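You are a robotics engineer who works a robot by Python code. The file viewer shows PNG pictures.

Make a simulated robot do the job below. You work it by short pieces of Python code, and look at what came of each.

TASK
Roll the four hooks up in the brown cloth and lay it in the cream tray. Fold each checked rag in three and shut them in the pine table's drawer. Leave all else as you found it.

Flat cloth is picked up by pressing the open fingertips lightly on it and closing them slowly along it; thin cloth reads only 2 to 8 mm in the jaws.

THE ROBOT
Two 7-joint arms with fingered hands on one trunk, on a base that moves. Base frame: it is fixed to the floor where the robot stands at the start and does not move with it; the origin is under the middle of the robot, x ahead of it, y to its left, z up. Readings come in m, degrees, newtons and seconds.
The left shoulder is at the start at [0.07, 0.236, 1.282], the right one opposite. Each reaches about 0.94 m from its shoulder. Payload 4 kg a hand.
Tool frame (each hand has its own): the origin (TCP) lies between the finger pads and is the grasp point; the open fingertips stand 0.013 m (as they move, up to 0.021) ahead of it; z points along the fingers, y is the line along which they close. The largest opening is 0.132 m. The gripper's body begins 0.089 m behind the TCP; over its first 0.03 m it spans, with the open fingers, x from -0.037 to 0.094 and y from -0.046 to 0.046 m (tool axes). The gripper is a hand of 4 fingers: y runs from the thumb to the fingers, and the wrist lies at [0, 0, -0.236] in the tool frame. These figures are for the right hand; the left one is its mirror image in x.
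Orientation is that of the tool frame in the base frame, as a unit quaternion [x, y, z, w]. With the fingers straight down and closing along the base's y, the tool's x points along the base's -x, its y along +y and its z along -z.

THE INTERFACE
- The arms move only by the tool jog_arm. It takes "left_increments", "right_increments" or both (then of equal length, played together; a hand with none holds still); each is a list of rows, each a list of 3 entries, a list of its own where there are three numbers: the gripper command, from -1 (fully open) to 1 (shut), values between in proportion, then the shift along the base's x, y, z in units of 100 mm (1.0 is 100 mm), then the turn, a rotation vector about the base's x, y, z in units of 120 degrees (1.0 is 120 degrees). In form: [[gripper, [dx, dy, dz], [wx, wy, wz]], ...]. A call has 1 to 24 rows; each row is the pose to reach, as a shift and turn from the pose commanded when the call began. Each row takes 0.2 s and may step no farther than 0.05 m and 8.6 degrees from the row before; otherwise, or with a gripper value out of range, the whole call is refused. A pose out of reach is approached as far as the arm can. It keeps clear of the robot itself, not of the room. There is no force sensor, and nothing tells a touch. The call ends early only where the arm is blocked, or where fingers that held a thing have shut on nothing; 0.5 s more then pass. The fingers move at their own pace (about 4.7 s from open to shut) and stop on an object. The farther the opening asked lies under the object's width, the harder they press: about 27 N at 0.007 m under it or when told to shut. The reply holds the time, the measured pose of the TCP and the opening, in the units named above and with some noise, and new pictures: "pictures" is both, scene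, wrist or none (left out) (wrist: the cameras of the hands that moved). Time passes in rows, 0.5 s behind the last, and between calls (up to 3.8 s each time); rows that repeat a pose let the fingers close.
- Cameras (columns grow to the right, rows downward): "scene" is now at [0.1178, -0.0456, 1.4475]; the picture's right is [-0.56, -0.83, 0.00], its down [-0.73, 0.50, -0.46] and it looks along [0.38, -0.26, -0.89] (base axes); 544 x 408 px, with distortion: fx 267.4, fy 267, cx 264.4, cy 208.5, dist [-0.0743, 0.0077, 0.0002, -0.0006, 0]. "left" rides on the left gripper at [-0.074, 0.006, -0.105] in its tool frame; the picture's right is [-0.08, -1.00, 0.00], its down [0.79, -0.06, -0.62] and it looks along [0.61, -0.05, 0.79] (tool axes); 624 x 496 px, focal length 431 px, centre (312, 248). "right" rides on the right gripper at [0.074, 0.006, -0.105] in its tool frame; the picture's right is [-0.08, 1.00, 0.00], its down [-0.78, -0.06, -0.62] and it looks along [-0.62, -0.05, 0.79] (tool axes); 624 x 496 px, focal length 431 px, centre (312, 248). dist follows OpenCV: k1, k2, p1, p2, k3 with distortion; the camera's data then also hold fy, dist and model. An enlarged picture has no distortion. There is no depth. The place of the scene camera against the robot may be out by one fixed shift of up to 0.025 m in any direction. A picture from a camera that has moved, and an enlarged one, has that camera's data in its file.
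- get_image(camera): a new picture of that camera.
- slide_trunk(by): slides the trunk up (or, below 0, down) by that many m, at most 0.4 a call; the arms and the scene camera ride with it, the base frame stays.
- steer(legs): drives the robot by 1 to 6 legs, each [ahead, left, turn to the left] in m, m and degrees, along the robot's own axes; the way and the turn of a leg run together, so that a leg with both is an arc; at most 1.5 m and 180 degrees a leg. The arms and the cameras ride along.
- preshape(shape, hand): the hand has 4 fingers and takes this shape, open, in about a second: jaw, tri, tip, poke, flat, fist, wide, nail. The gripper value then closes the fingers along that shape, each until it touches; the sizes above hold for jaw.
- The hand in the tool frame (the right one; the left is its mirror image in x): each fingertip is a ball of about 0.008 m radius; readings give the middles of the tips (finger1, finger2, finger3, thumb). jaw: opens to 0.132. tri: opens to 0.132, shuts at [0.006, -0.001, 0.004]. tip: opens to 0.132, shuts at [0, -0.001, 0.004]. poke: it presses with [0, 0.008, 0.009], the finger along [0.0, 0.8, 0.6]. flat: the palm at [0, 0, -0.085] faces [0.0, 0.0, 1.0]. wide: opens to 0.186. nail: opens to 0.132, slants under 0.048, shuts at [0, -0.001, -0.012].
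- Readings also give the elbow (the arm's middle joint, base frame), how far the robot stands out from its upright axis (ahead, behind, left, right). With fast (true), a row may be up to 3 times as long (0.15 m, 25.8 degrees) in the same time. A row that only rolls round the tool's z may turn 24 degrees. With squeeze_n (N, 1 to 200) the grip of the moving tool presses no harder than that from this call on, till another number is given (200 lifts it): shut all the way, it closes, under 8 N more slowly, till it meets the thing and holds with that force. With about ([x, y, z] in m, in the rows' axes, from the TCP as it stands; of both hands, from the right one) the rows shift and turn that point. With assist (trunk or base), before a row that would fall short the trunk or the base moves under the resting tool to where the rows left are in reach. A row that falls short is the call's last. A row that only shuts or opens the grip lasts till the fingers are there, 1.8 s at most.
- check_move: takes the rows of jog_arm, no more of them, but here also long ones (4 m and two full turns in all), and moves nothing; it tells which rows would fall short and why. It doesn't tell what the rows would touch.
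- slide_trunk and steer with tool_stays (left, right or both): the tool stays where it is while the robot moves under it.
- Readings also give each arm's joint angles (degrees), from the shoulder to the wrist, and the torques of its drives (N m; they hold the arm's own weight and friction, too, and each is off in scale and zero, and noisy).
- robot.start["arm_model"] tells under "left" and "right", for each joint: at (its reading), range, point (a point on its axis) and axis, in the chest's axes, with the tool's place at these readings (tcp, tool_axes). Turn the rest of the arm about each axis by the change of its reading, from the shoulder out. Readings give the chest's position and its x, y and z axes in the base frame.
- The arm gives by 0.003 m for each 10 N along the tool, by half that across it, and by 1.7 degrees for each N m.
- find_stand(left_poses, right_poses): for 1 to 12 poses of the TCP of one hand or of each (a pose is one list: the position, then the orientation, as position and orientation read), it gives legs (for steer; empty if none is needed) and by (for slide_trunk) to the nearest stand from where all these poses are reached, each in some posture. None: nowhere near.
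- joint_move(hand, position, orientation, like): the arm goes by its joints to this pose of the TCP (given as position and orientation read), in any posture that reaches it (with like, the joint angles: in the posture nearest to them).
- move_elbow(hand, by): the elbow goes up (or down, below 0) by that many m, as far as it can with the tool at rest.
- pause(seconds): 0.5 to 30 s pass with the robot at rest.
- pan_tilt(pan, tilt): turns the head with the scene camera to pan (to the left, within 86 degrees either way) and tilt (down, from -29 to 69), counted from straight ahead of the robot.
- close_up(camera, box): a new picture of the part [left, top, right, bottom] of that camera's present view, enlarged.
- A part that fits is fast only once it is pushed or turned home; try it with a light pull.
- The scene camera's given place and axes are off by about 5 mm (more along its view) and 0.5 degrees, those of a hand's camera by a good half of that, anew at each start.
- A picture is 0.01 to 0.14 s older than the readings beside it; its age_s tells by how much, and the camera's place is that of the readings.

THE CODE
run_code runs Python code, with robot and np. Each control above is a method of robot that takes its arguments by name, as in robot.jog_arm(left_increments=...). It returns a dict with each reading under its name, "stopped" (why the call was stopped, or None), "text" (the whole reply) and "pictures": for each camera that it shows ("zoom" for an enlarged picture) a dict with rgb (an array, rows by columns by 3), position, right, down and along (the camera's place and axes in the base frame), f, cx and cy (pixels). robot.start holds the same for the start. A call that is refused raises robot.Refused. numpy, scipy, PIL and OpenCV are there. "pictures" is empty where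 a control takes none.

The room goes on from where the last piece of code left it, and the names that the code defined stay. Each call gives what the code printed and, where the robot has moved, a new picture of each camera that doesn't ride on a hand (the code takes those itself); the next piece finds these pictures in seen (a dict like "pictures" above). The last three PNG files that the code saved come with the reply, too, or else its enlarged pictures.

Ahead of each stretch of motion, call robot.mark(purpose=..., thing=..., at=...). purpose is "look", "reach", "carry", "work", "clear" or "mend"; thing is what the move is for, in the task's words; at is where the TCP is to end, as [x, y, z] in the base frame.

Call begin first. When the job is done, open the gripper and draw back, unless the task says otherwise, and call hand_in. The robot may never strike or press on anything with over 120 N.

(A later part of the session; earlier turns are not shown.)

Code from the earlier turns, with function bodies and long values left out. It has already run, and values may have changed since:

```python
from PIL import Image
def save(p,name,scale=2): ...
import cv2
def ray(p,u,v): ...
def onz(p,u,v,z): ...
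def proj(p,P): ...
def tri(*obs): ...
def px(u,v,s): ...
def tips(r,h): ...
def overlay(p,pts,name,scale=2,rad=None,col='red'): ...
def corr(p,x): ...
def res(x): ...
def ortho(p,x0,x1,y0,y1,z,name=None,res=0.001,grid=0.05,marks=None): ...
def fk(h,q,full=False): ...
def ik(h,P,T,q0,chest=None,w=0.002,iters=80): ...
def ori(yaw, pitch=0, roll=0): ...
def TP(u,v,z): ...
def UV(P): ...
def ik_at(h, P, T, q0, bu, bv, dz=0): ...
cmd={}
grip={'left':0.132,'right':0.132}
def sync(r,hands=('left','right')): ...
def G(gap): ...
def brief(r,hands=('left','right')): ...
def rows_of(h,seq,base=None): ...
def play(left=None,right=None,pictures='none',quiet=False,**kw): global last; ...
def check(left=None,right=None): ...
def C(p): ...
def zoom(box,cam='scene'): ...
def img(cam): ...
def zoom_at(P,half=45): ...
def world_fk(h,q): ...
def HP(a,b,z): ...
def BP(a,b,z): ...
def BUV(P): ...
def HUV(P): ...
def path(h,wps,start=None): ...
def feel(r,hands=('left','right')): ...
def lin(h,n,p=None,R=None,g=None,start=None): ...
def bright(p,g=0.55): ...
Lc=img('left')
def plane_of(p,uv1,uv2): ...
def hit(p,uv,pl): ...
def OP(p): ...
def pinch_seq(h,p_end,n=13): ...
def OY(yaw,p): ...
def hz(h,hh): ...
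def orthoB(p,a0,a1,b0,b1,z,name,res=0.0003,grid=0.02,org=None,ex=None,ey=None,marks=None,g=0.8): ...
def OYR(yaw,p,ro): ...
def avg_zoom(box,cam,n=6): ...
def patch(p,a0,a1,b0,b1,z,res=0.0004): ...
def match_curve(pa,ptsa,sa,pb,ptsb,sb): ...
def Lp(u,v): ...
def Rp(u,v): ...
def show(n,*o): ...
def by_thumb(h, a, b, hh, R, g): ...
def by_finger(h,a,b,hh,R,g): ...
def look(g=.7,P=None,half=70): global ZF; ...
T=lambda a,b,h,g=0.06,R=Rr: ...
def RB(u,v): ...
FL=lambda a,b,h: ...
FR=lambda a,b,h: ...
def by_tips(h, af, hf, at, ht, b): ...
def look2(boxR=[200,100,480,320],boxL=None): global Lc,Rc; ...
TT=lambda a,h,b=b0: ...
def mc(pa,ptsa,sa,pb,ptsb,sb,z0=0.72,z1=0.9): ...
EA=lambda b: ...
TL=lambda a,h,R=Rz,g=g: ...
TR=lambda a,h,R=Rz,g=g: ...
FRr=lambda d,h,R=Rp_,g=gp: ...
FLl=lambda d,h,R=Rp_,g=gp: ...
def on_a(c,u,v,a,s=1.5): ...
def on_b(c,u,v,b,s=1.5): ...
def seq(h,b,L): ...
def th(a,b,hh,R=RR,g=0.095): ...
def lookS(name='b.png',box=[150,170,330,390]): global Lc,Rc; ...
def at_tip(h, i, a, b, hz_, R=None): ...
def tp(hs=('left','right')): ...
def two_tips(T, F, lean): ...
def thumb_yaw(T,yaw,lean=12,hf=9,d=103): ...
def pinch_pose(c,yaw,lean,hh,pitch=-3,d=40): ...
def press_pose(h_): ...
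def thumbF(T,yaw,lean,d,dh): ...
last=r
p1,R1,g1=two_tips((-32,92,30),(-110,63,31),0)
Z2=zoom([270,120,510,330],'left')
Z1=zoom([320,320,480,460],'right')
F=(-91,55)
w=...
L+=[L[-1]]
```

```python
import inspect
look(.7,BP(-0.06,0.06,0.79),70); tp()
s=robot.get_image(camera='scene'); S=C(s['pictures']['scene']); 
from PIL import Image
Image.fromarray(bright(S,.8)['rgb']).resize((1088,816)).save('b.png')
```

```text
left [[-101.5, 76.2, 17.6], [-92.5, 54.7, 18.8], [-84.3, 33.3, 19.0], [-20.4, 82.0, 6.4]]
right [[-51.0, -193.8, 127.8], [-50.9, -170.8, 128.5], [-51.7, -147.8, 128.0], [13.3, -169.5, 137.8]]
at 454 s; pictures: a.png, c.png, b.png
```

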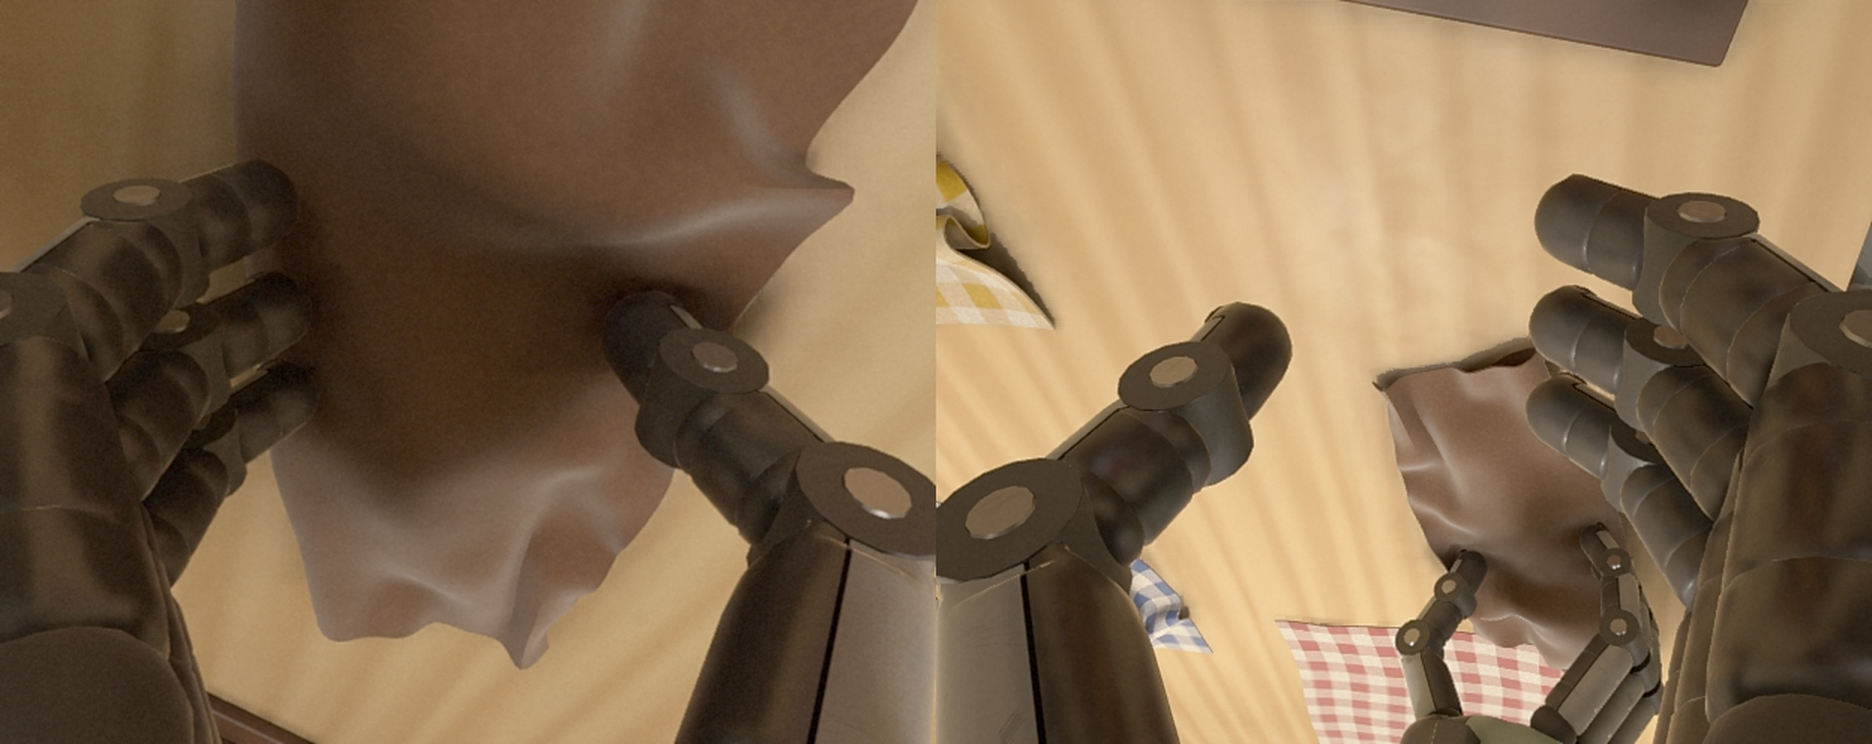

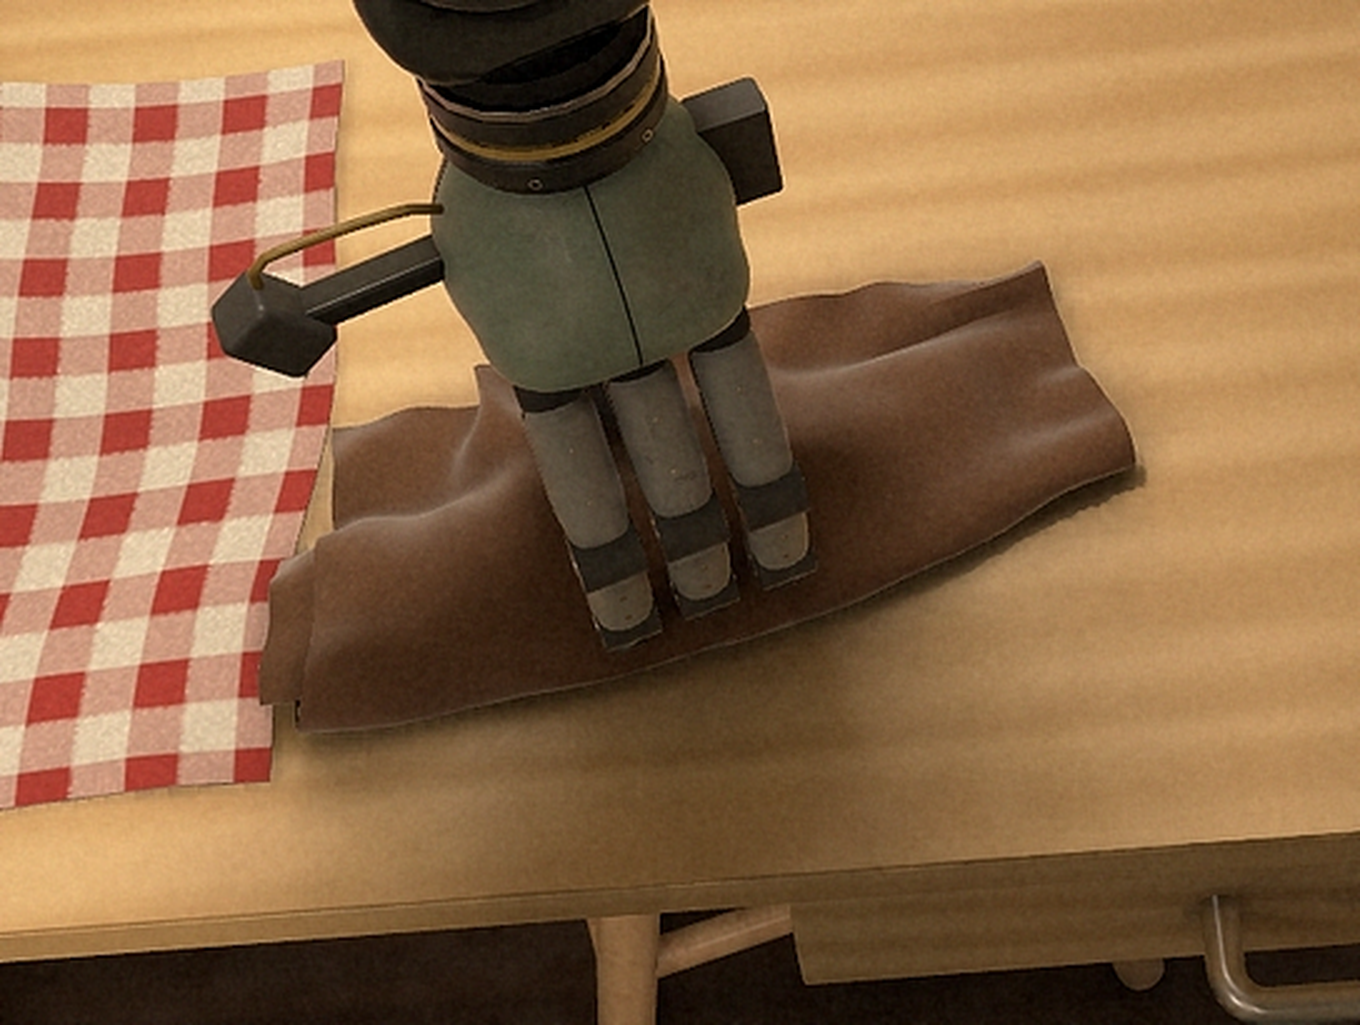

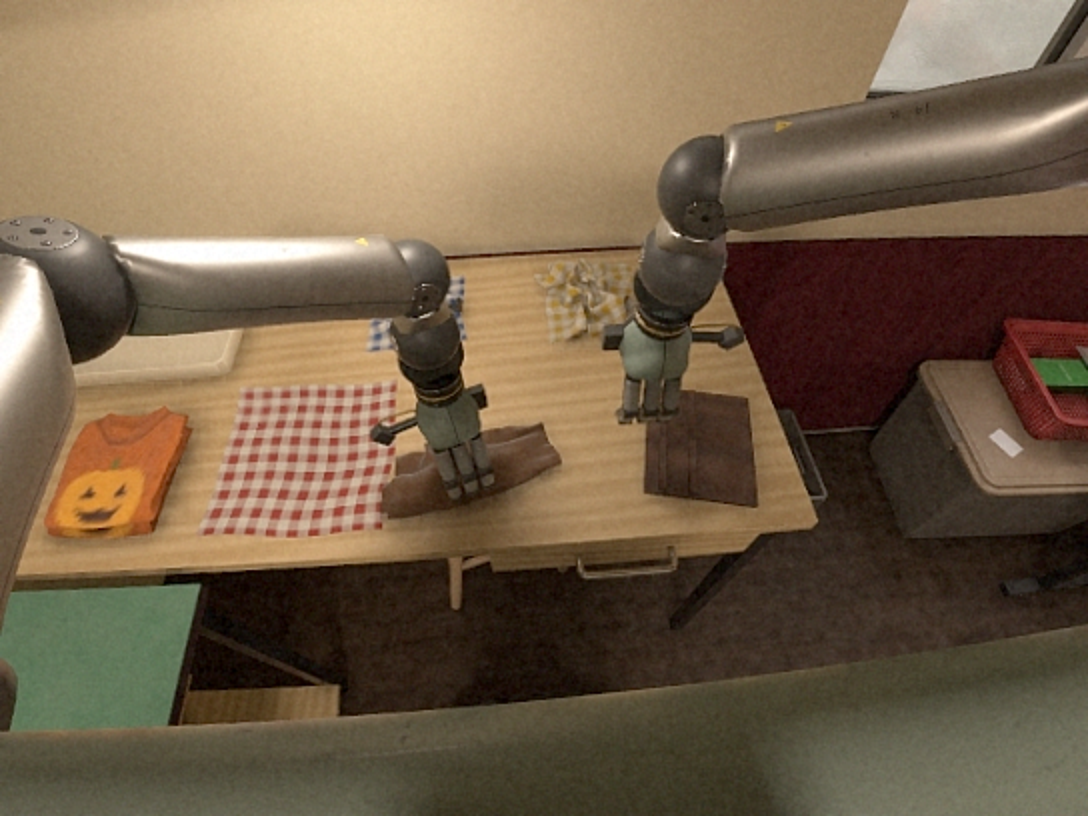

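```python
P1,R1,g1=two_tips((-37,83.5,30),(-114,54,30),0)
robot.mark(purpose='reach',thing='the roll of brown cloth',at=(P1-[0,0,0.026]).tolist())
up=cmd['left'][0]+[0,0,0.014]
s=path('left',[(2,up,None,None),(3,P1,R1,g1)])
play(left=s);tp(['left']);print(g1)
look(.7,BP(-0.06,0.06,0.79),70)
orthoB(Lc,-0.15,0.04,-0.06,0.18,0.797,'b.png',res=0.00025)
```

```text
NOTE ["left joints allow a turn about the tool's z of: [190.0, -170.0]"]
l uvz [0.507  0.1095 0.8178] err [1.5 0.4 0.2] gap 0.0633 q [88, 19, -115, 98, -65, -5, 7]
left [[-121.1, 76.0, 29.9], [-113.0, 54.1, 30.2], [-104.8, 33.1, 30.3], [-36.8, 83.5, 31.6]]
0.06445756484398507
at 455 s; pictures: scene, a.png, c.png, b.png
```

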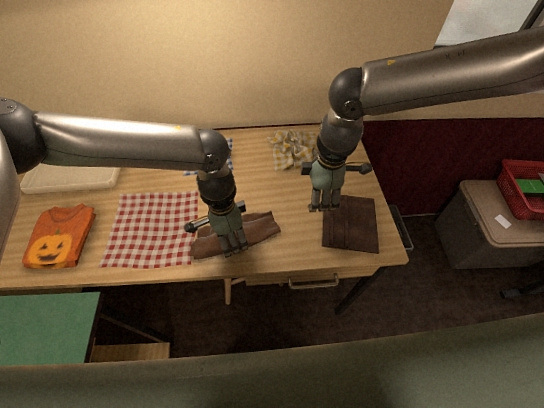

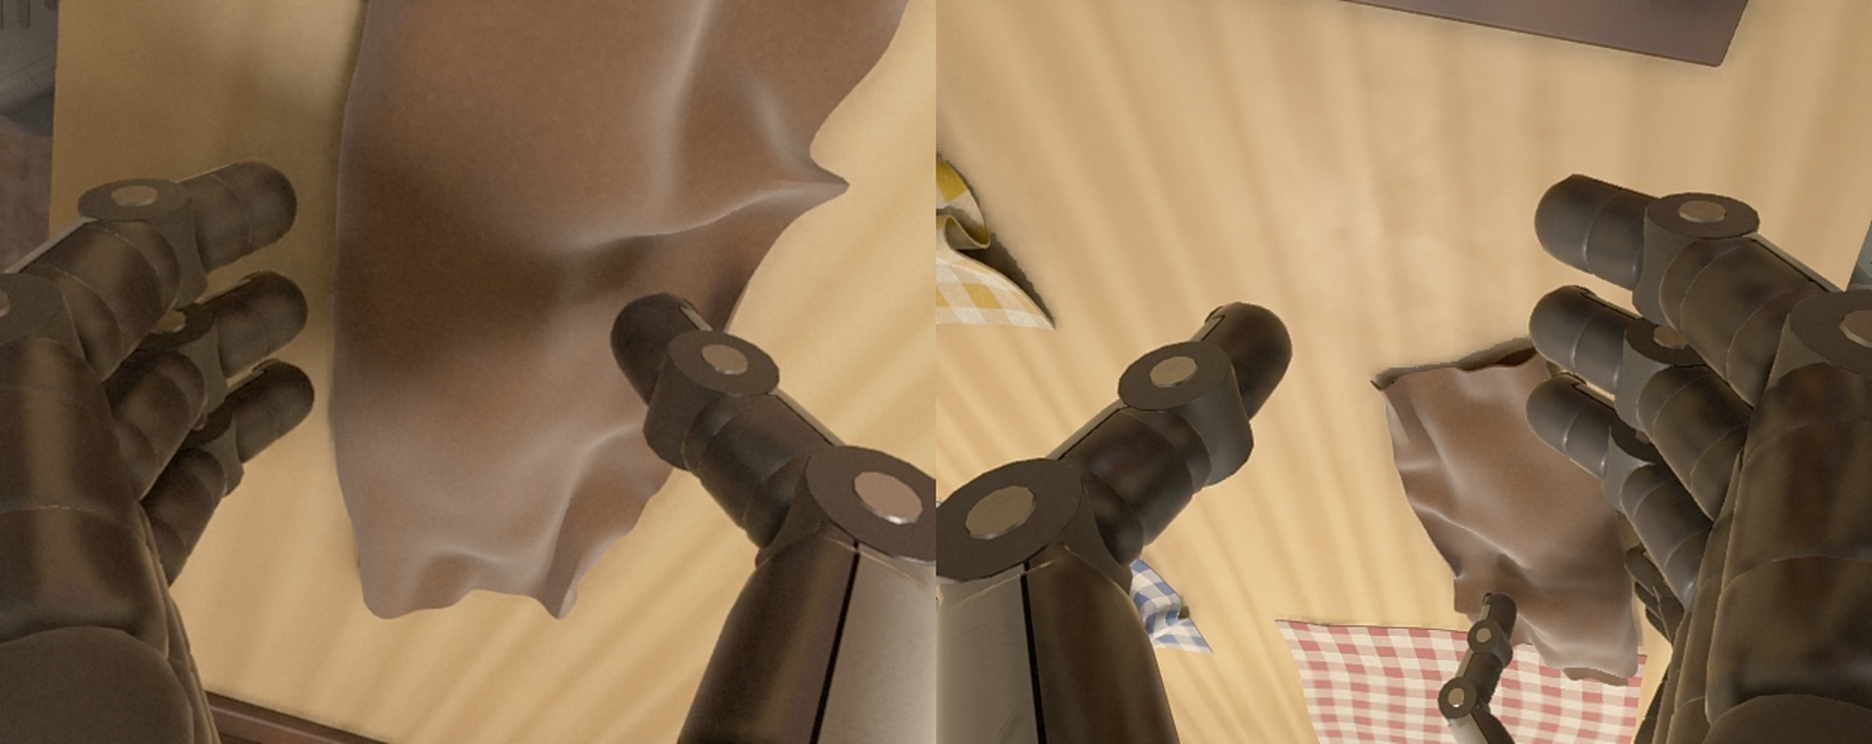

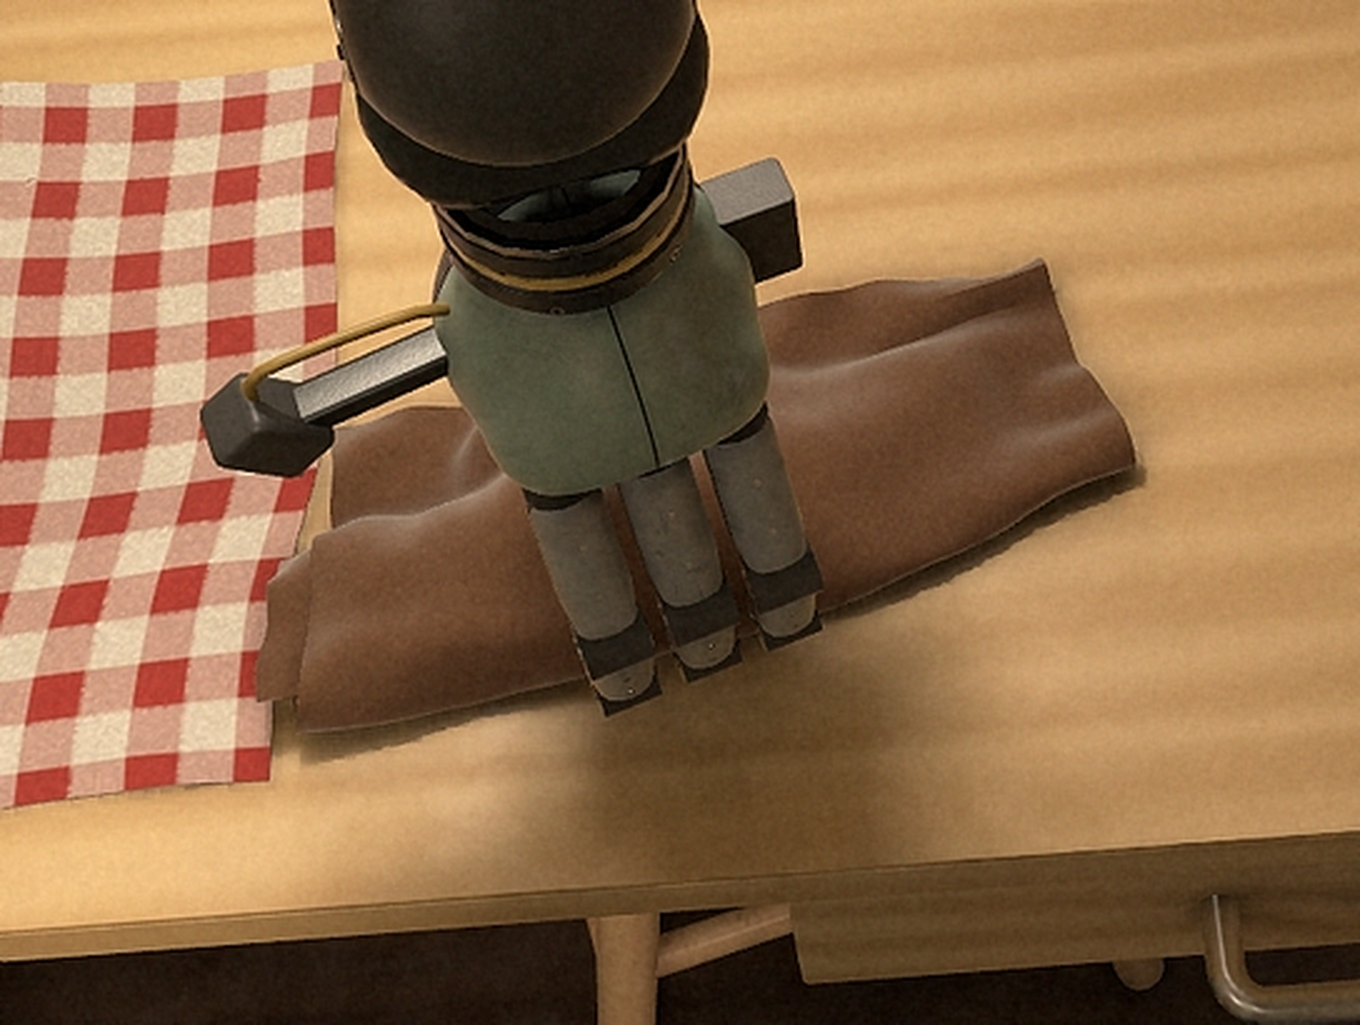

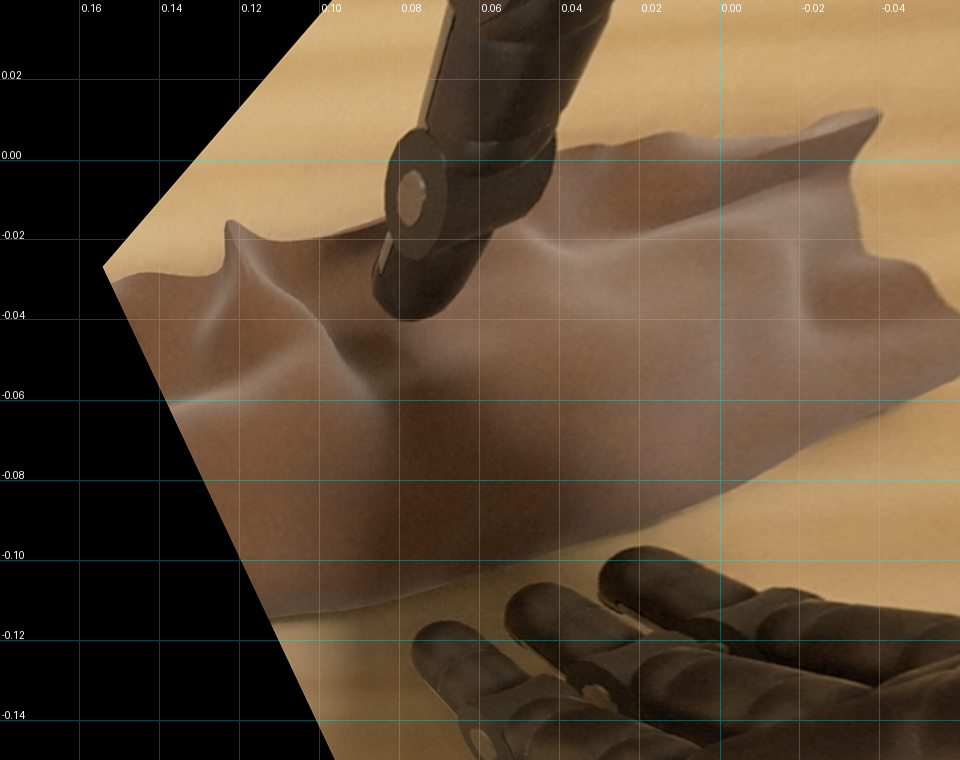

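```python
P2,R2,g2=two_tips((-38,82,3.0),(-115,55.5,4.2),0)
print(g2)
s=lin('left',4,P2+[0,0,0.004],R2,None)
s+=lin('left',2,P2,R2,None,start=s[-1])
play(left=s);tp(['left']);feel(last,['left'])
look(.7,BP(-0.06,0.06,0.79),70)
```

```text
0.0634413285746249
NOTE ["left joints allow a turn about the tool's z of: [190.0, -180.0]"]
l uvz [0.5056 0.1095 0.792 ] err [1.1 0.3 0.8] gap 0.064 q [86, 19, -116, 95, -62, -6, 3]
left [[-122.4, 77.2, 4.6], [-114.8, 55.1, 5.0], [-107.3, 33.9, 5.2], [-37.3, 82.1, 5.3]]
l tq [18.07, 0.24, 7.49, 0.8, -0.31, 0.02, -0.14] tips [[40.0, 4.9], [40.1, 4.6], [39.9, 4.5], [-42.0, 3.1]]
at 457 s; pictures: scene, a.png, c.png
```

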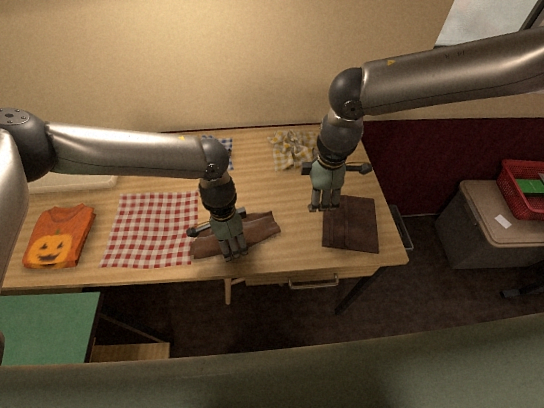

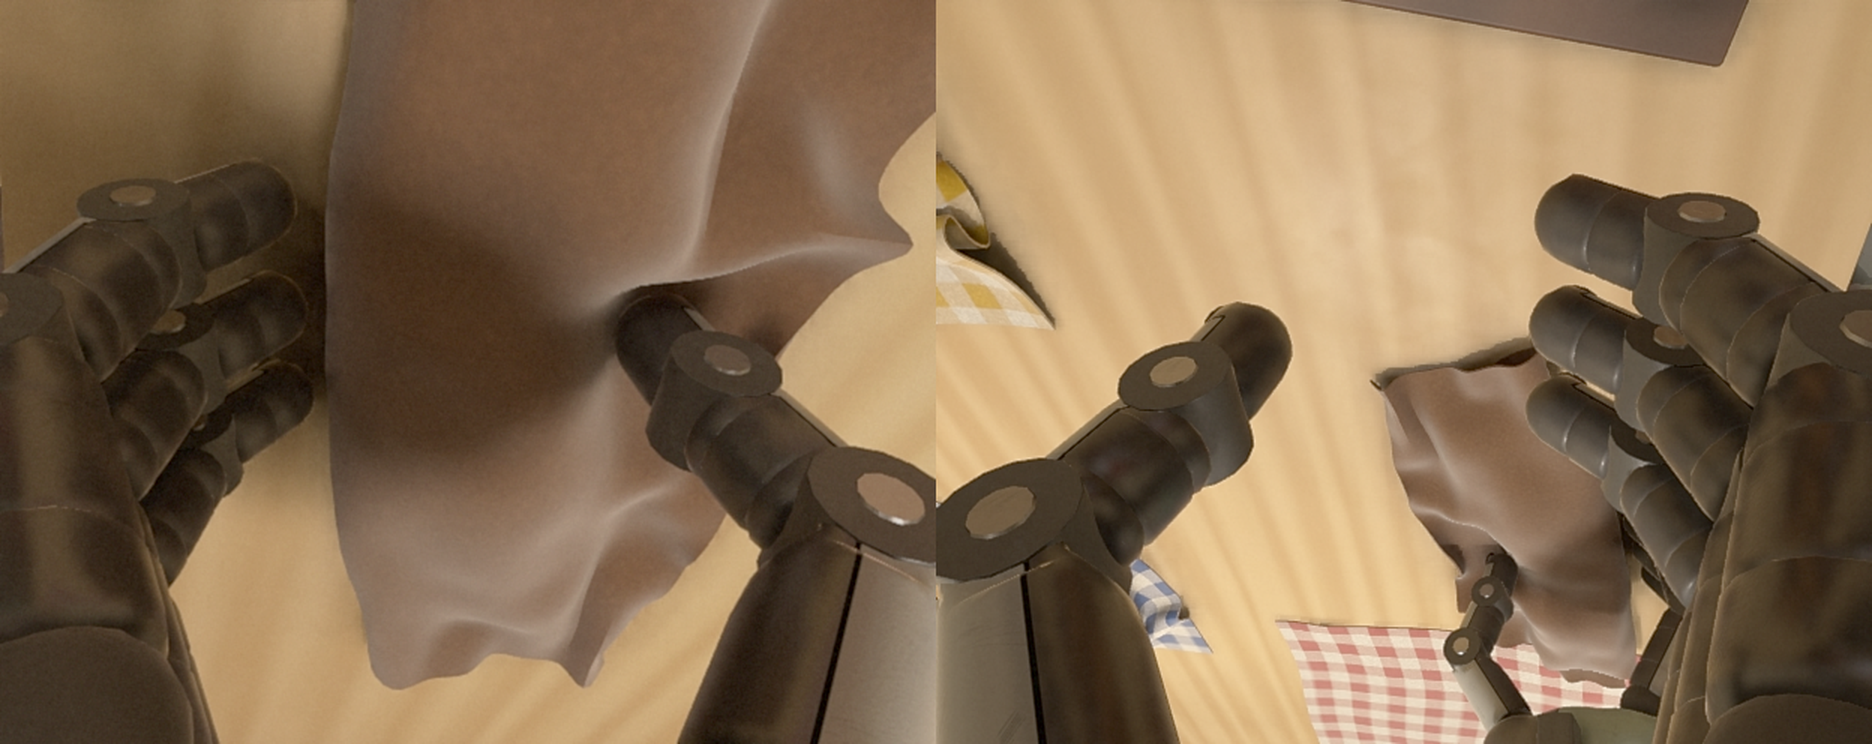

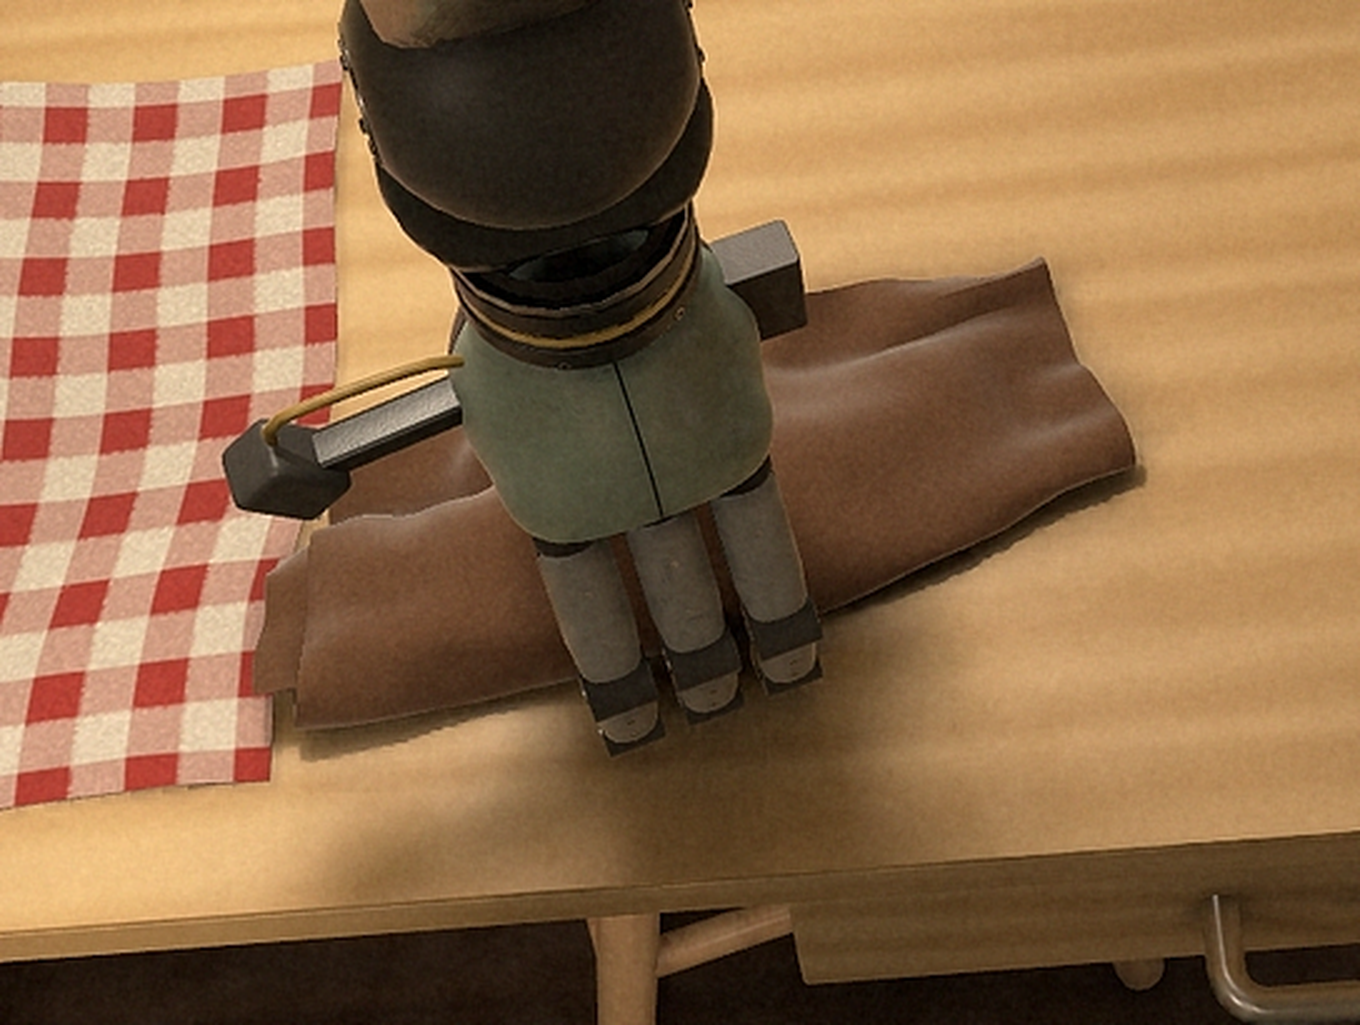

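```python
s=lin('left',11,None,None,0.031);s+=[s[-1]]
play(left=s,squeeze_n=6);tp(['left']);feel(last,['left'])
look(.7,BP(-0.06,0.06,0.79),70)
```

```text
NOTE ["left joints allow a turn about the tool's z of: [190.0, -180.0]"]
l uvz [0.5055 0.1094 0.792 ] err [1.  0.2 0.8] gap 0.0437 q [86, 19, -116, 95, -62, -6, 3]
left [[-115.0, 80.1, 4.9], [-107.0, 58.1, 4.4], [-98.0, 36.6, 4.8], [-49.7, 78.0, 5.5]]
l tq [18.21, 1.0, 7.31, 1.09, -0.24, -0.1, -0.1] tips [[32.0, 4.4], [31.6, 5.0], [30.1, 4.7], [-29.1, 3.2]]
at 461 s; pictures: scene, a.png, c.png
```

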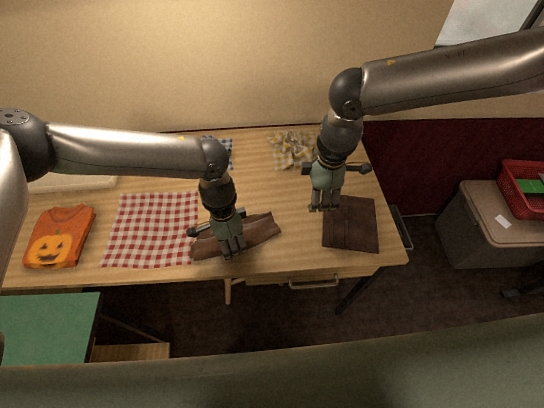

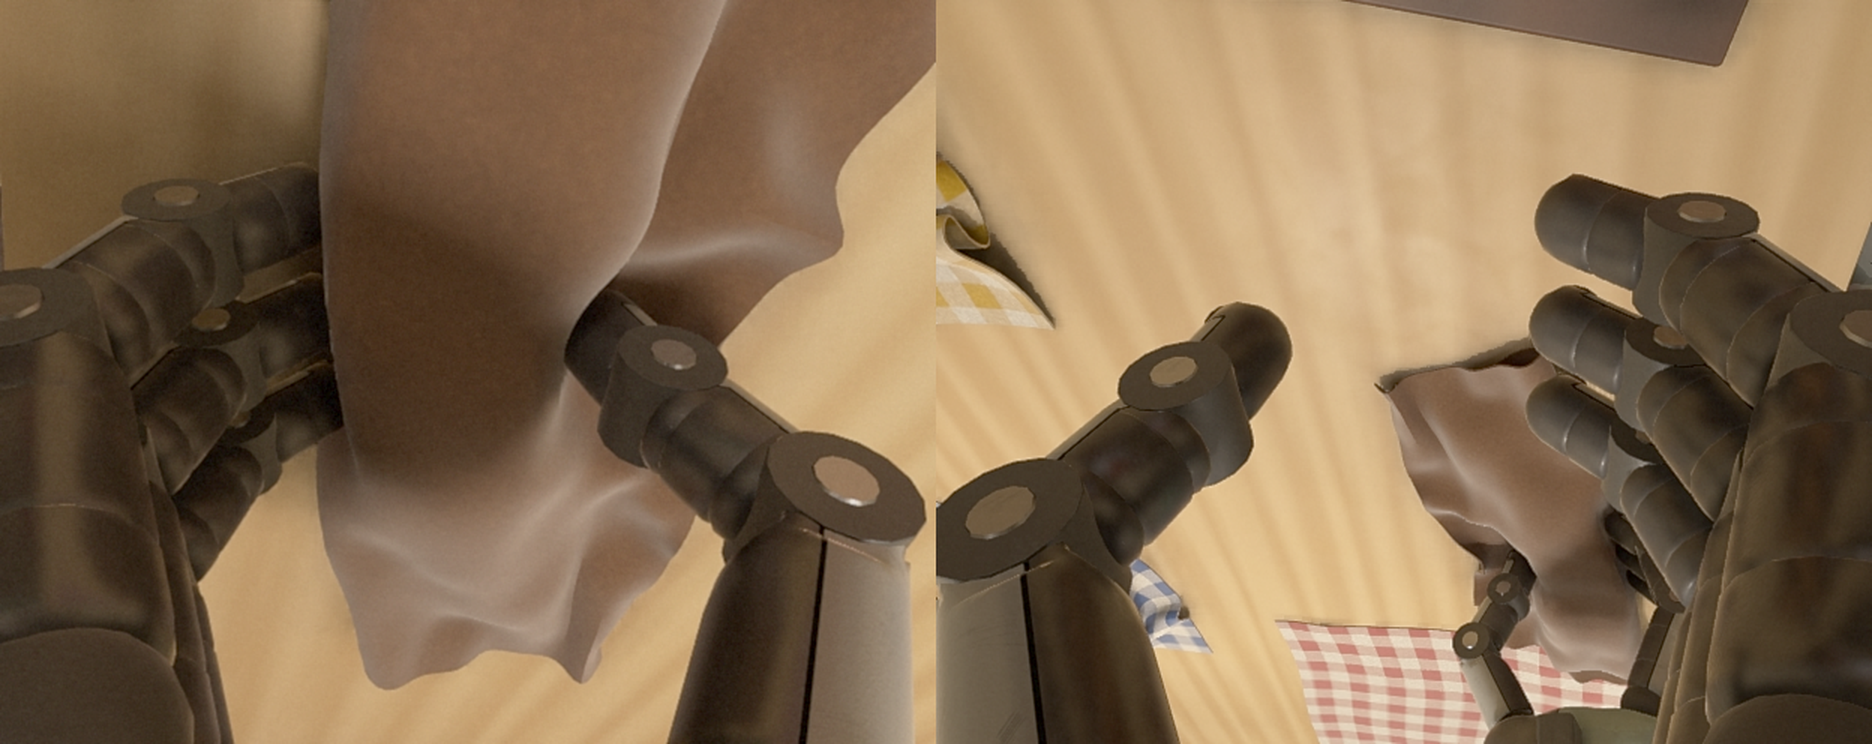

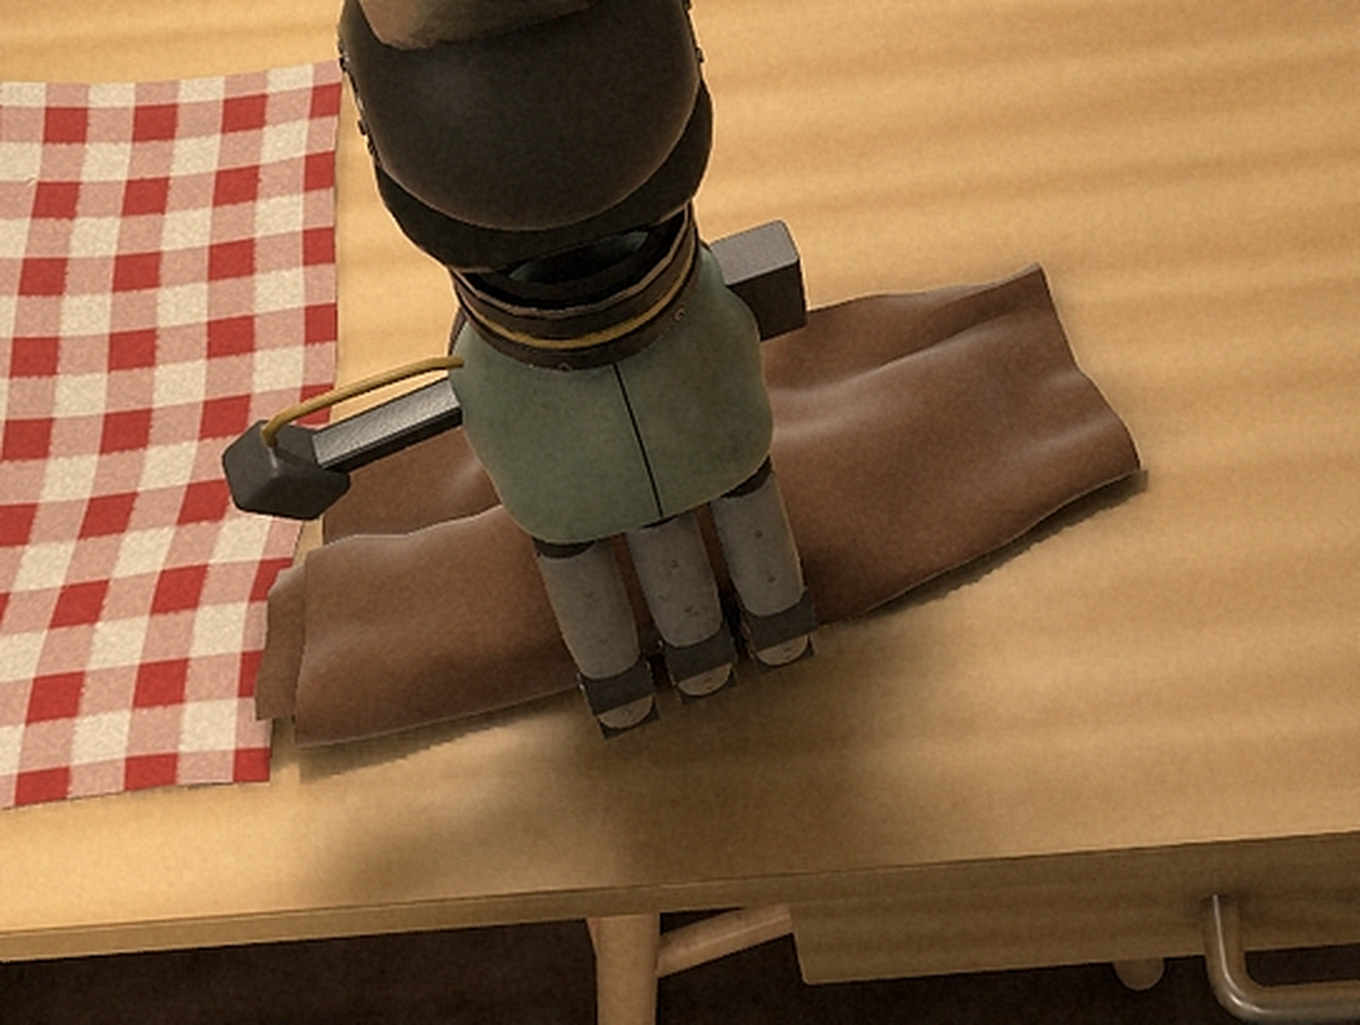

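```python
P=cmd['left'][0].copy()
robot.mark(purpose='carry',thing='the roll of brown cloth with the hooks',at=TP(0.845,0.625,0.80).tolist())
s=[(P+[0,0,dz],cmd['left'][1],grip['left']) for dz in (0.0015,0.003,0.005,0.008,0.012,0.016,0.02)]
play(left=s,squeeze_n=6);tp(['left']);feel(last,['left'])
look(.7,BP(-0.06,0.06,0.79),70)
```

```text
NOTE ["left joints allow a turn about the tool's z of: [190.0, -170.0]"]
l uvz [0.5056 0.1094 0.8107] err [ 1.1  0.2 -0.5] gap 0.0305 q [87, 19, -115, 97, -64, -5, 4]
left [[-107.8, 82.2, 24.3], [-99.4, 60.1, 22.8], [-91.5, 39.6, 23.7], [-58.5, 73.8, 25.8]]
l tq [19.41, 1.46, 8.05, 1.14, -0.3, -0.09, -0.18] tips [[24.6, 3.7], [23.8, 5.2], [23.1, 4.4], [-19.2, 1.7]]
at 464 s; pictures: scene, a.png, c.png
```

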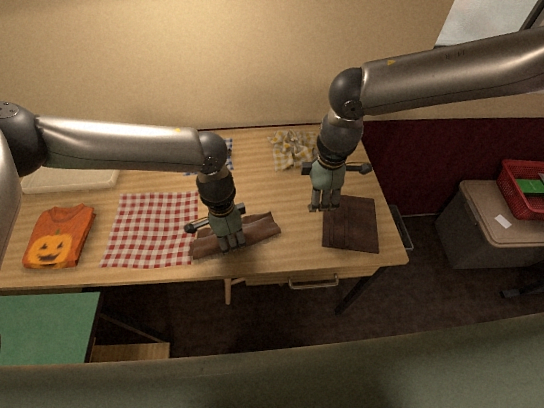

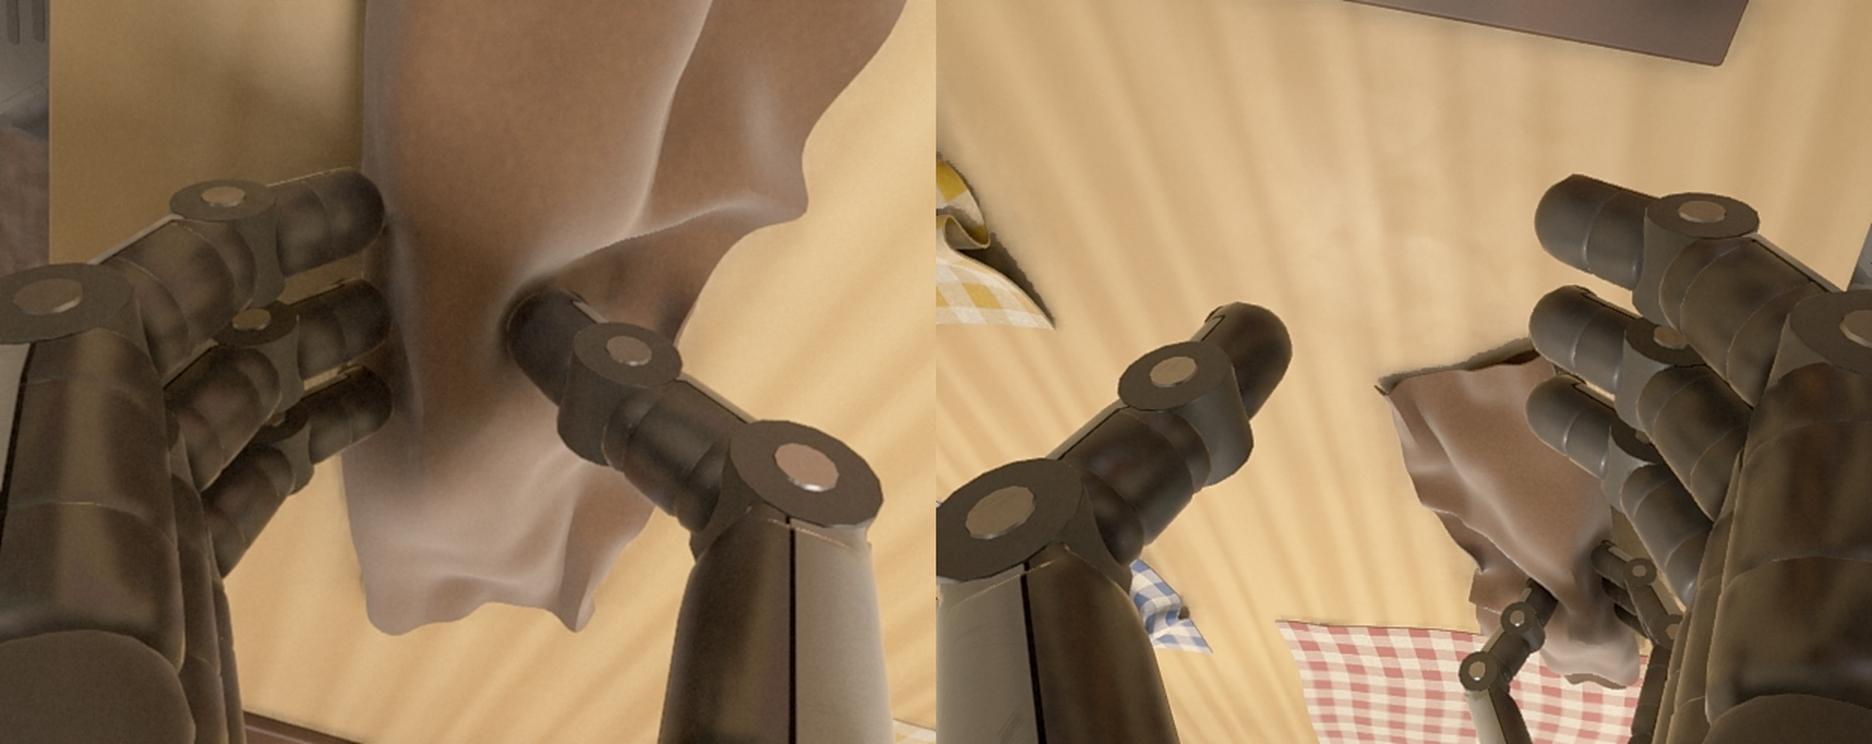

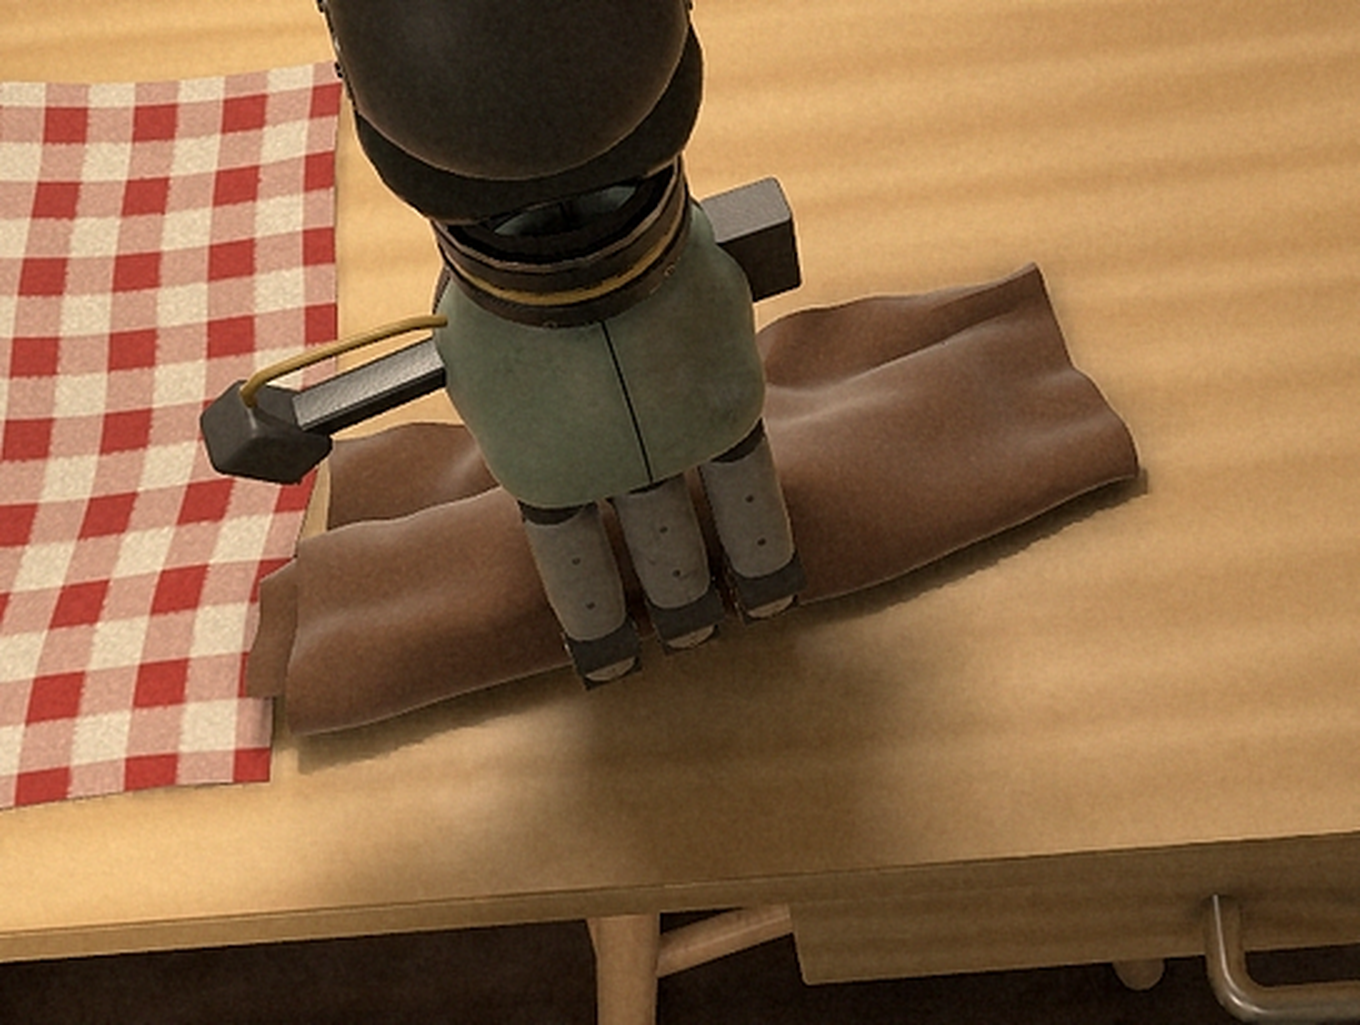

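```python
cp=np.array([-0.074,0.006,-0.105]);cr=np.array([-0.08,-1,0]);cd=np.array([0.79,-0.06,-0.62]);ca=np.array([0.61,-0.05,0.79])
def toolpt(px_,x):
    d=cr*(px_[0]/1.5-312)/431+cd*(px_[1]/1.5-248)/431+ca
    t=(x-cp[0])/d[0];return np.round((cp+t*d)*1000,1)
for nm,obs in dict(g63=[(137,195),(0,300),(724,357),(888,498)],g44=[(176,195),(20,298),(674,353),(846,478)],g30=[(224,195),(48,294),(628,348),(805,465)]).items():
    print(nm,[toolpt(o,x).tolist() for o,x in zip(obs,(-0.032,-0.033,-0.010,-0.011))])
print(last['text'])
orthoB(Lc,-0.19,0.04,-0.06,0.18,0.795,'b.png',res=0.00025)
```

```text
g63 [[-32.0, 52.2, -12.3], [-33.0, 54.1, -44.3], [-10.0, -44.8, -13.1], [-11.0, -56.9, -45.8]]
g44 [[-32.0, 46.9, -11.2], [-33.0, 52.3, -43.6], [-10.0, -35.8, -12.8], [-11.0, -52.6, -42.4]]
g30 [[-32.0, 40.1, -9.9], [-33.0, 49.9, -42.4], [-10.0, -27.7, -12.2], [-11.0, -47.6, -40.3]]
t: 463.3
left_position: [0.5139, 0.0595, 0.8107]
left_orientation: [0.777, -0.63, -0.003, 0.006]
left_finger_gap: 0.0305
left_shape: jaw
left_fingertips: [[-0.023, 0.0246, 0.0037], [0.0006, 0.0238, 0.0052], [0.0226, 0.0231, 0.0044], [0.0011, -0.0192, 0.0017]]
left_joint angles: [87.2, 19.4, -115.0, 96.7, -64.2, -5.0, 3.9]
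left_joint torques: [19.41, 1.46, 8.05, 1.14, -0.3, -0.09, -0.18]
left_elbow: [0.466, 0.3109, 1.25]
right_position: [0.5402, -0.1846, 0.9203]
right_orientation: [-0.661, 0.747, -0.051, 0.047]
right_finger_gap: 0.0485
right_shape: jaw
right_fingertips: [[0.0231, 0.0317, 0.0052], [0.0001, 0.0314, 0.0046], [-0.0229, 0.0322, 0.0051], [-0.0009, -0.0334, 0.0043]]
right_joint angles: [106.9, 31.3, -122.1, 108.9, -61.7, -1.4, -13.3]
right_joint torques: [21.8, -0.48, 8.45, -1.24, -0.03, -0.15, -0.02]
right_elbow: [0.364, -0.4, 1.354]
left joints allow a turn about the tool's z of: [190.0, -170.0]
trunk travel left (down, up): [-0.76, 0.18]
robot x, y, heading: [0.0331, 0.0259, -5.5]
stands out: [0.6, 0.29, 0.4, 0.47]
chest position: [0.0364, 0.0261, 1.2797]
chest axes: [[0.9955, -0.0946, -0.004], [0.0946, 0.9955, 0.0004], [0.0039, -0.0008, 1.0]]
head pan, tilt: [-5.1, 54.9]
at 464 s; pictures: b.png
```

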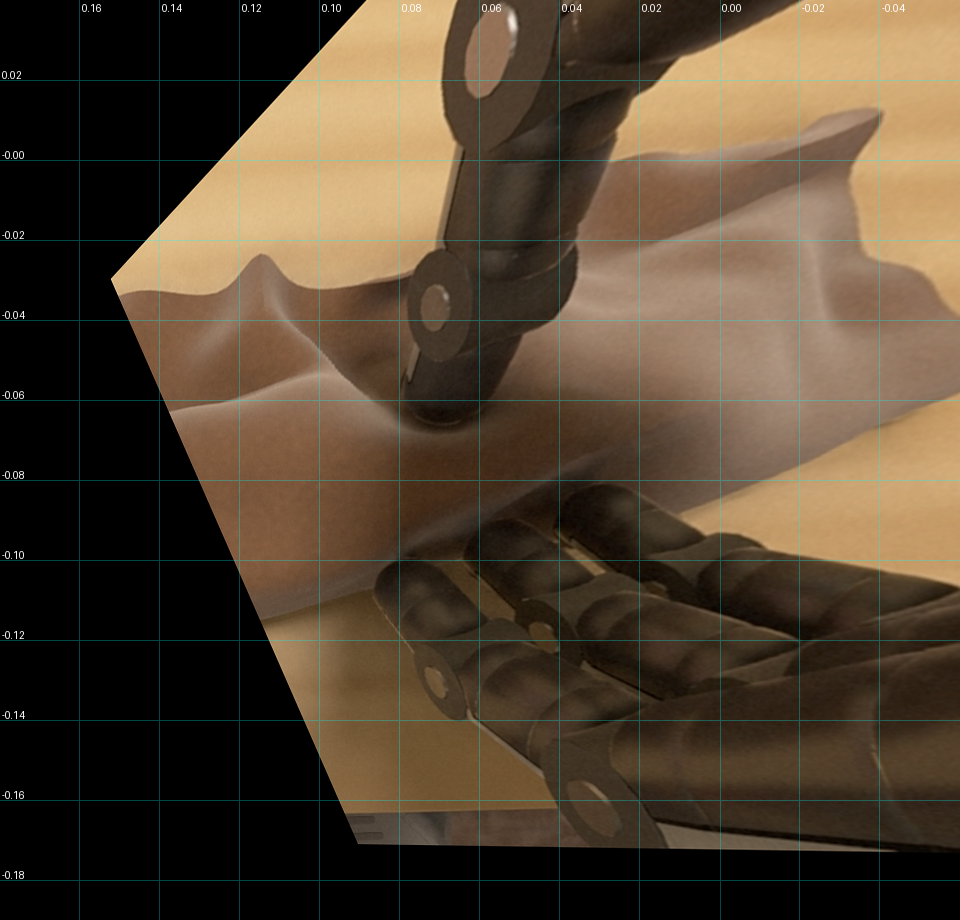

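```python
P1,R1,g1=two_tips((-40,90,27),(-118,64.7,28),0)
P2,R2,g2=two_tips((-40,90,3.4),(-118,64.7,4.6),0)
robot.mark(purpose='mend',thing='the roll of brown cloth',at=P2.tolist())
# check the later scoop poses first
test=[two_tips(T,F,0) for T,F in [((-122,64,5),(-182,62,5)),((-122,64,5),(-182,62,-13)),((-150,63,5),(-182,62,-13)),((-167,62.5,5),(-182,62,-13))]]
check(left=test)
s=lin('left',4,cmd['left'][0]+[0,0,0.003],None,0.052)
s+=lin('left',3,P1,R1,g1,start=s[-1])
play(left=s);tp(['left'])
look(.7,BP(-0.06,0.06,0.79),70)
orthoB(Lc,-0.19,0.04,-0.06,0.18,0.795,'b.png',res=0.00025)
```

```text
left hand would fall short: row 4 (row 4: joint 3, 5 at its end (1 is at the shoulder); short by 0.005 m and 11.0 degrees; another posture of the arm reaches the last pose; with assist the robot looks for a place from which the rows are in reach)
left fingertips at the last pose, as now bent (base frame): [[0.403, 0.09, 0.76], [0.403, 0.067, 0.76], [0.4, 0.044, 0.762], [0.426, 0.065, 0.794]]
NOTE ["left joints allow a turn about the tool's z of: [190.0, -170.0]"]
l uvz [0.5036 0.118  0.8144] err [ 1.3  0.1 -0.7] gap 0.0625 q [88, 21, -115, 98, -64, -5, 3]
left [[-124.7, 86.5, 27.2], [-116.4, 65.3, 27.5], [-108.7, 43.4, 27.4], [-40.6, 89.9, 28.0]]
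at 467 s; pictures: scene, a.png, c.png, b.png
```

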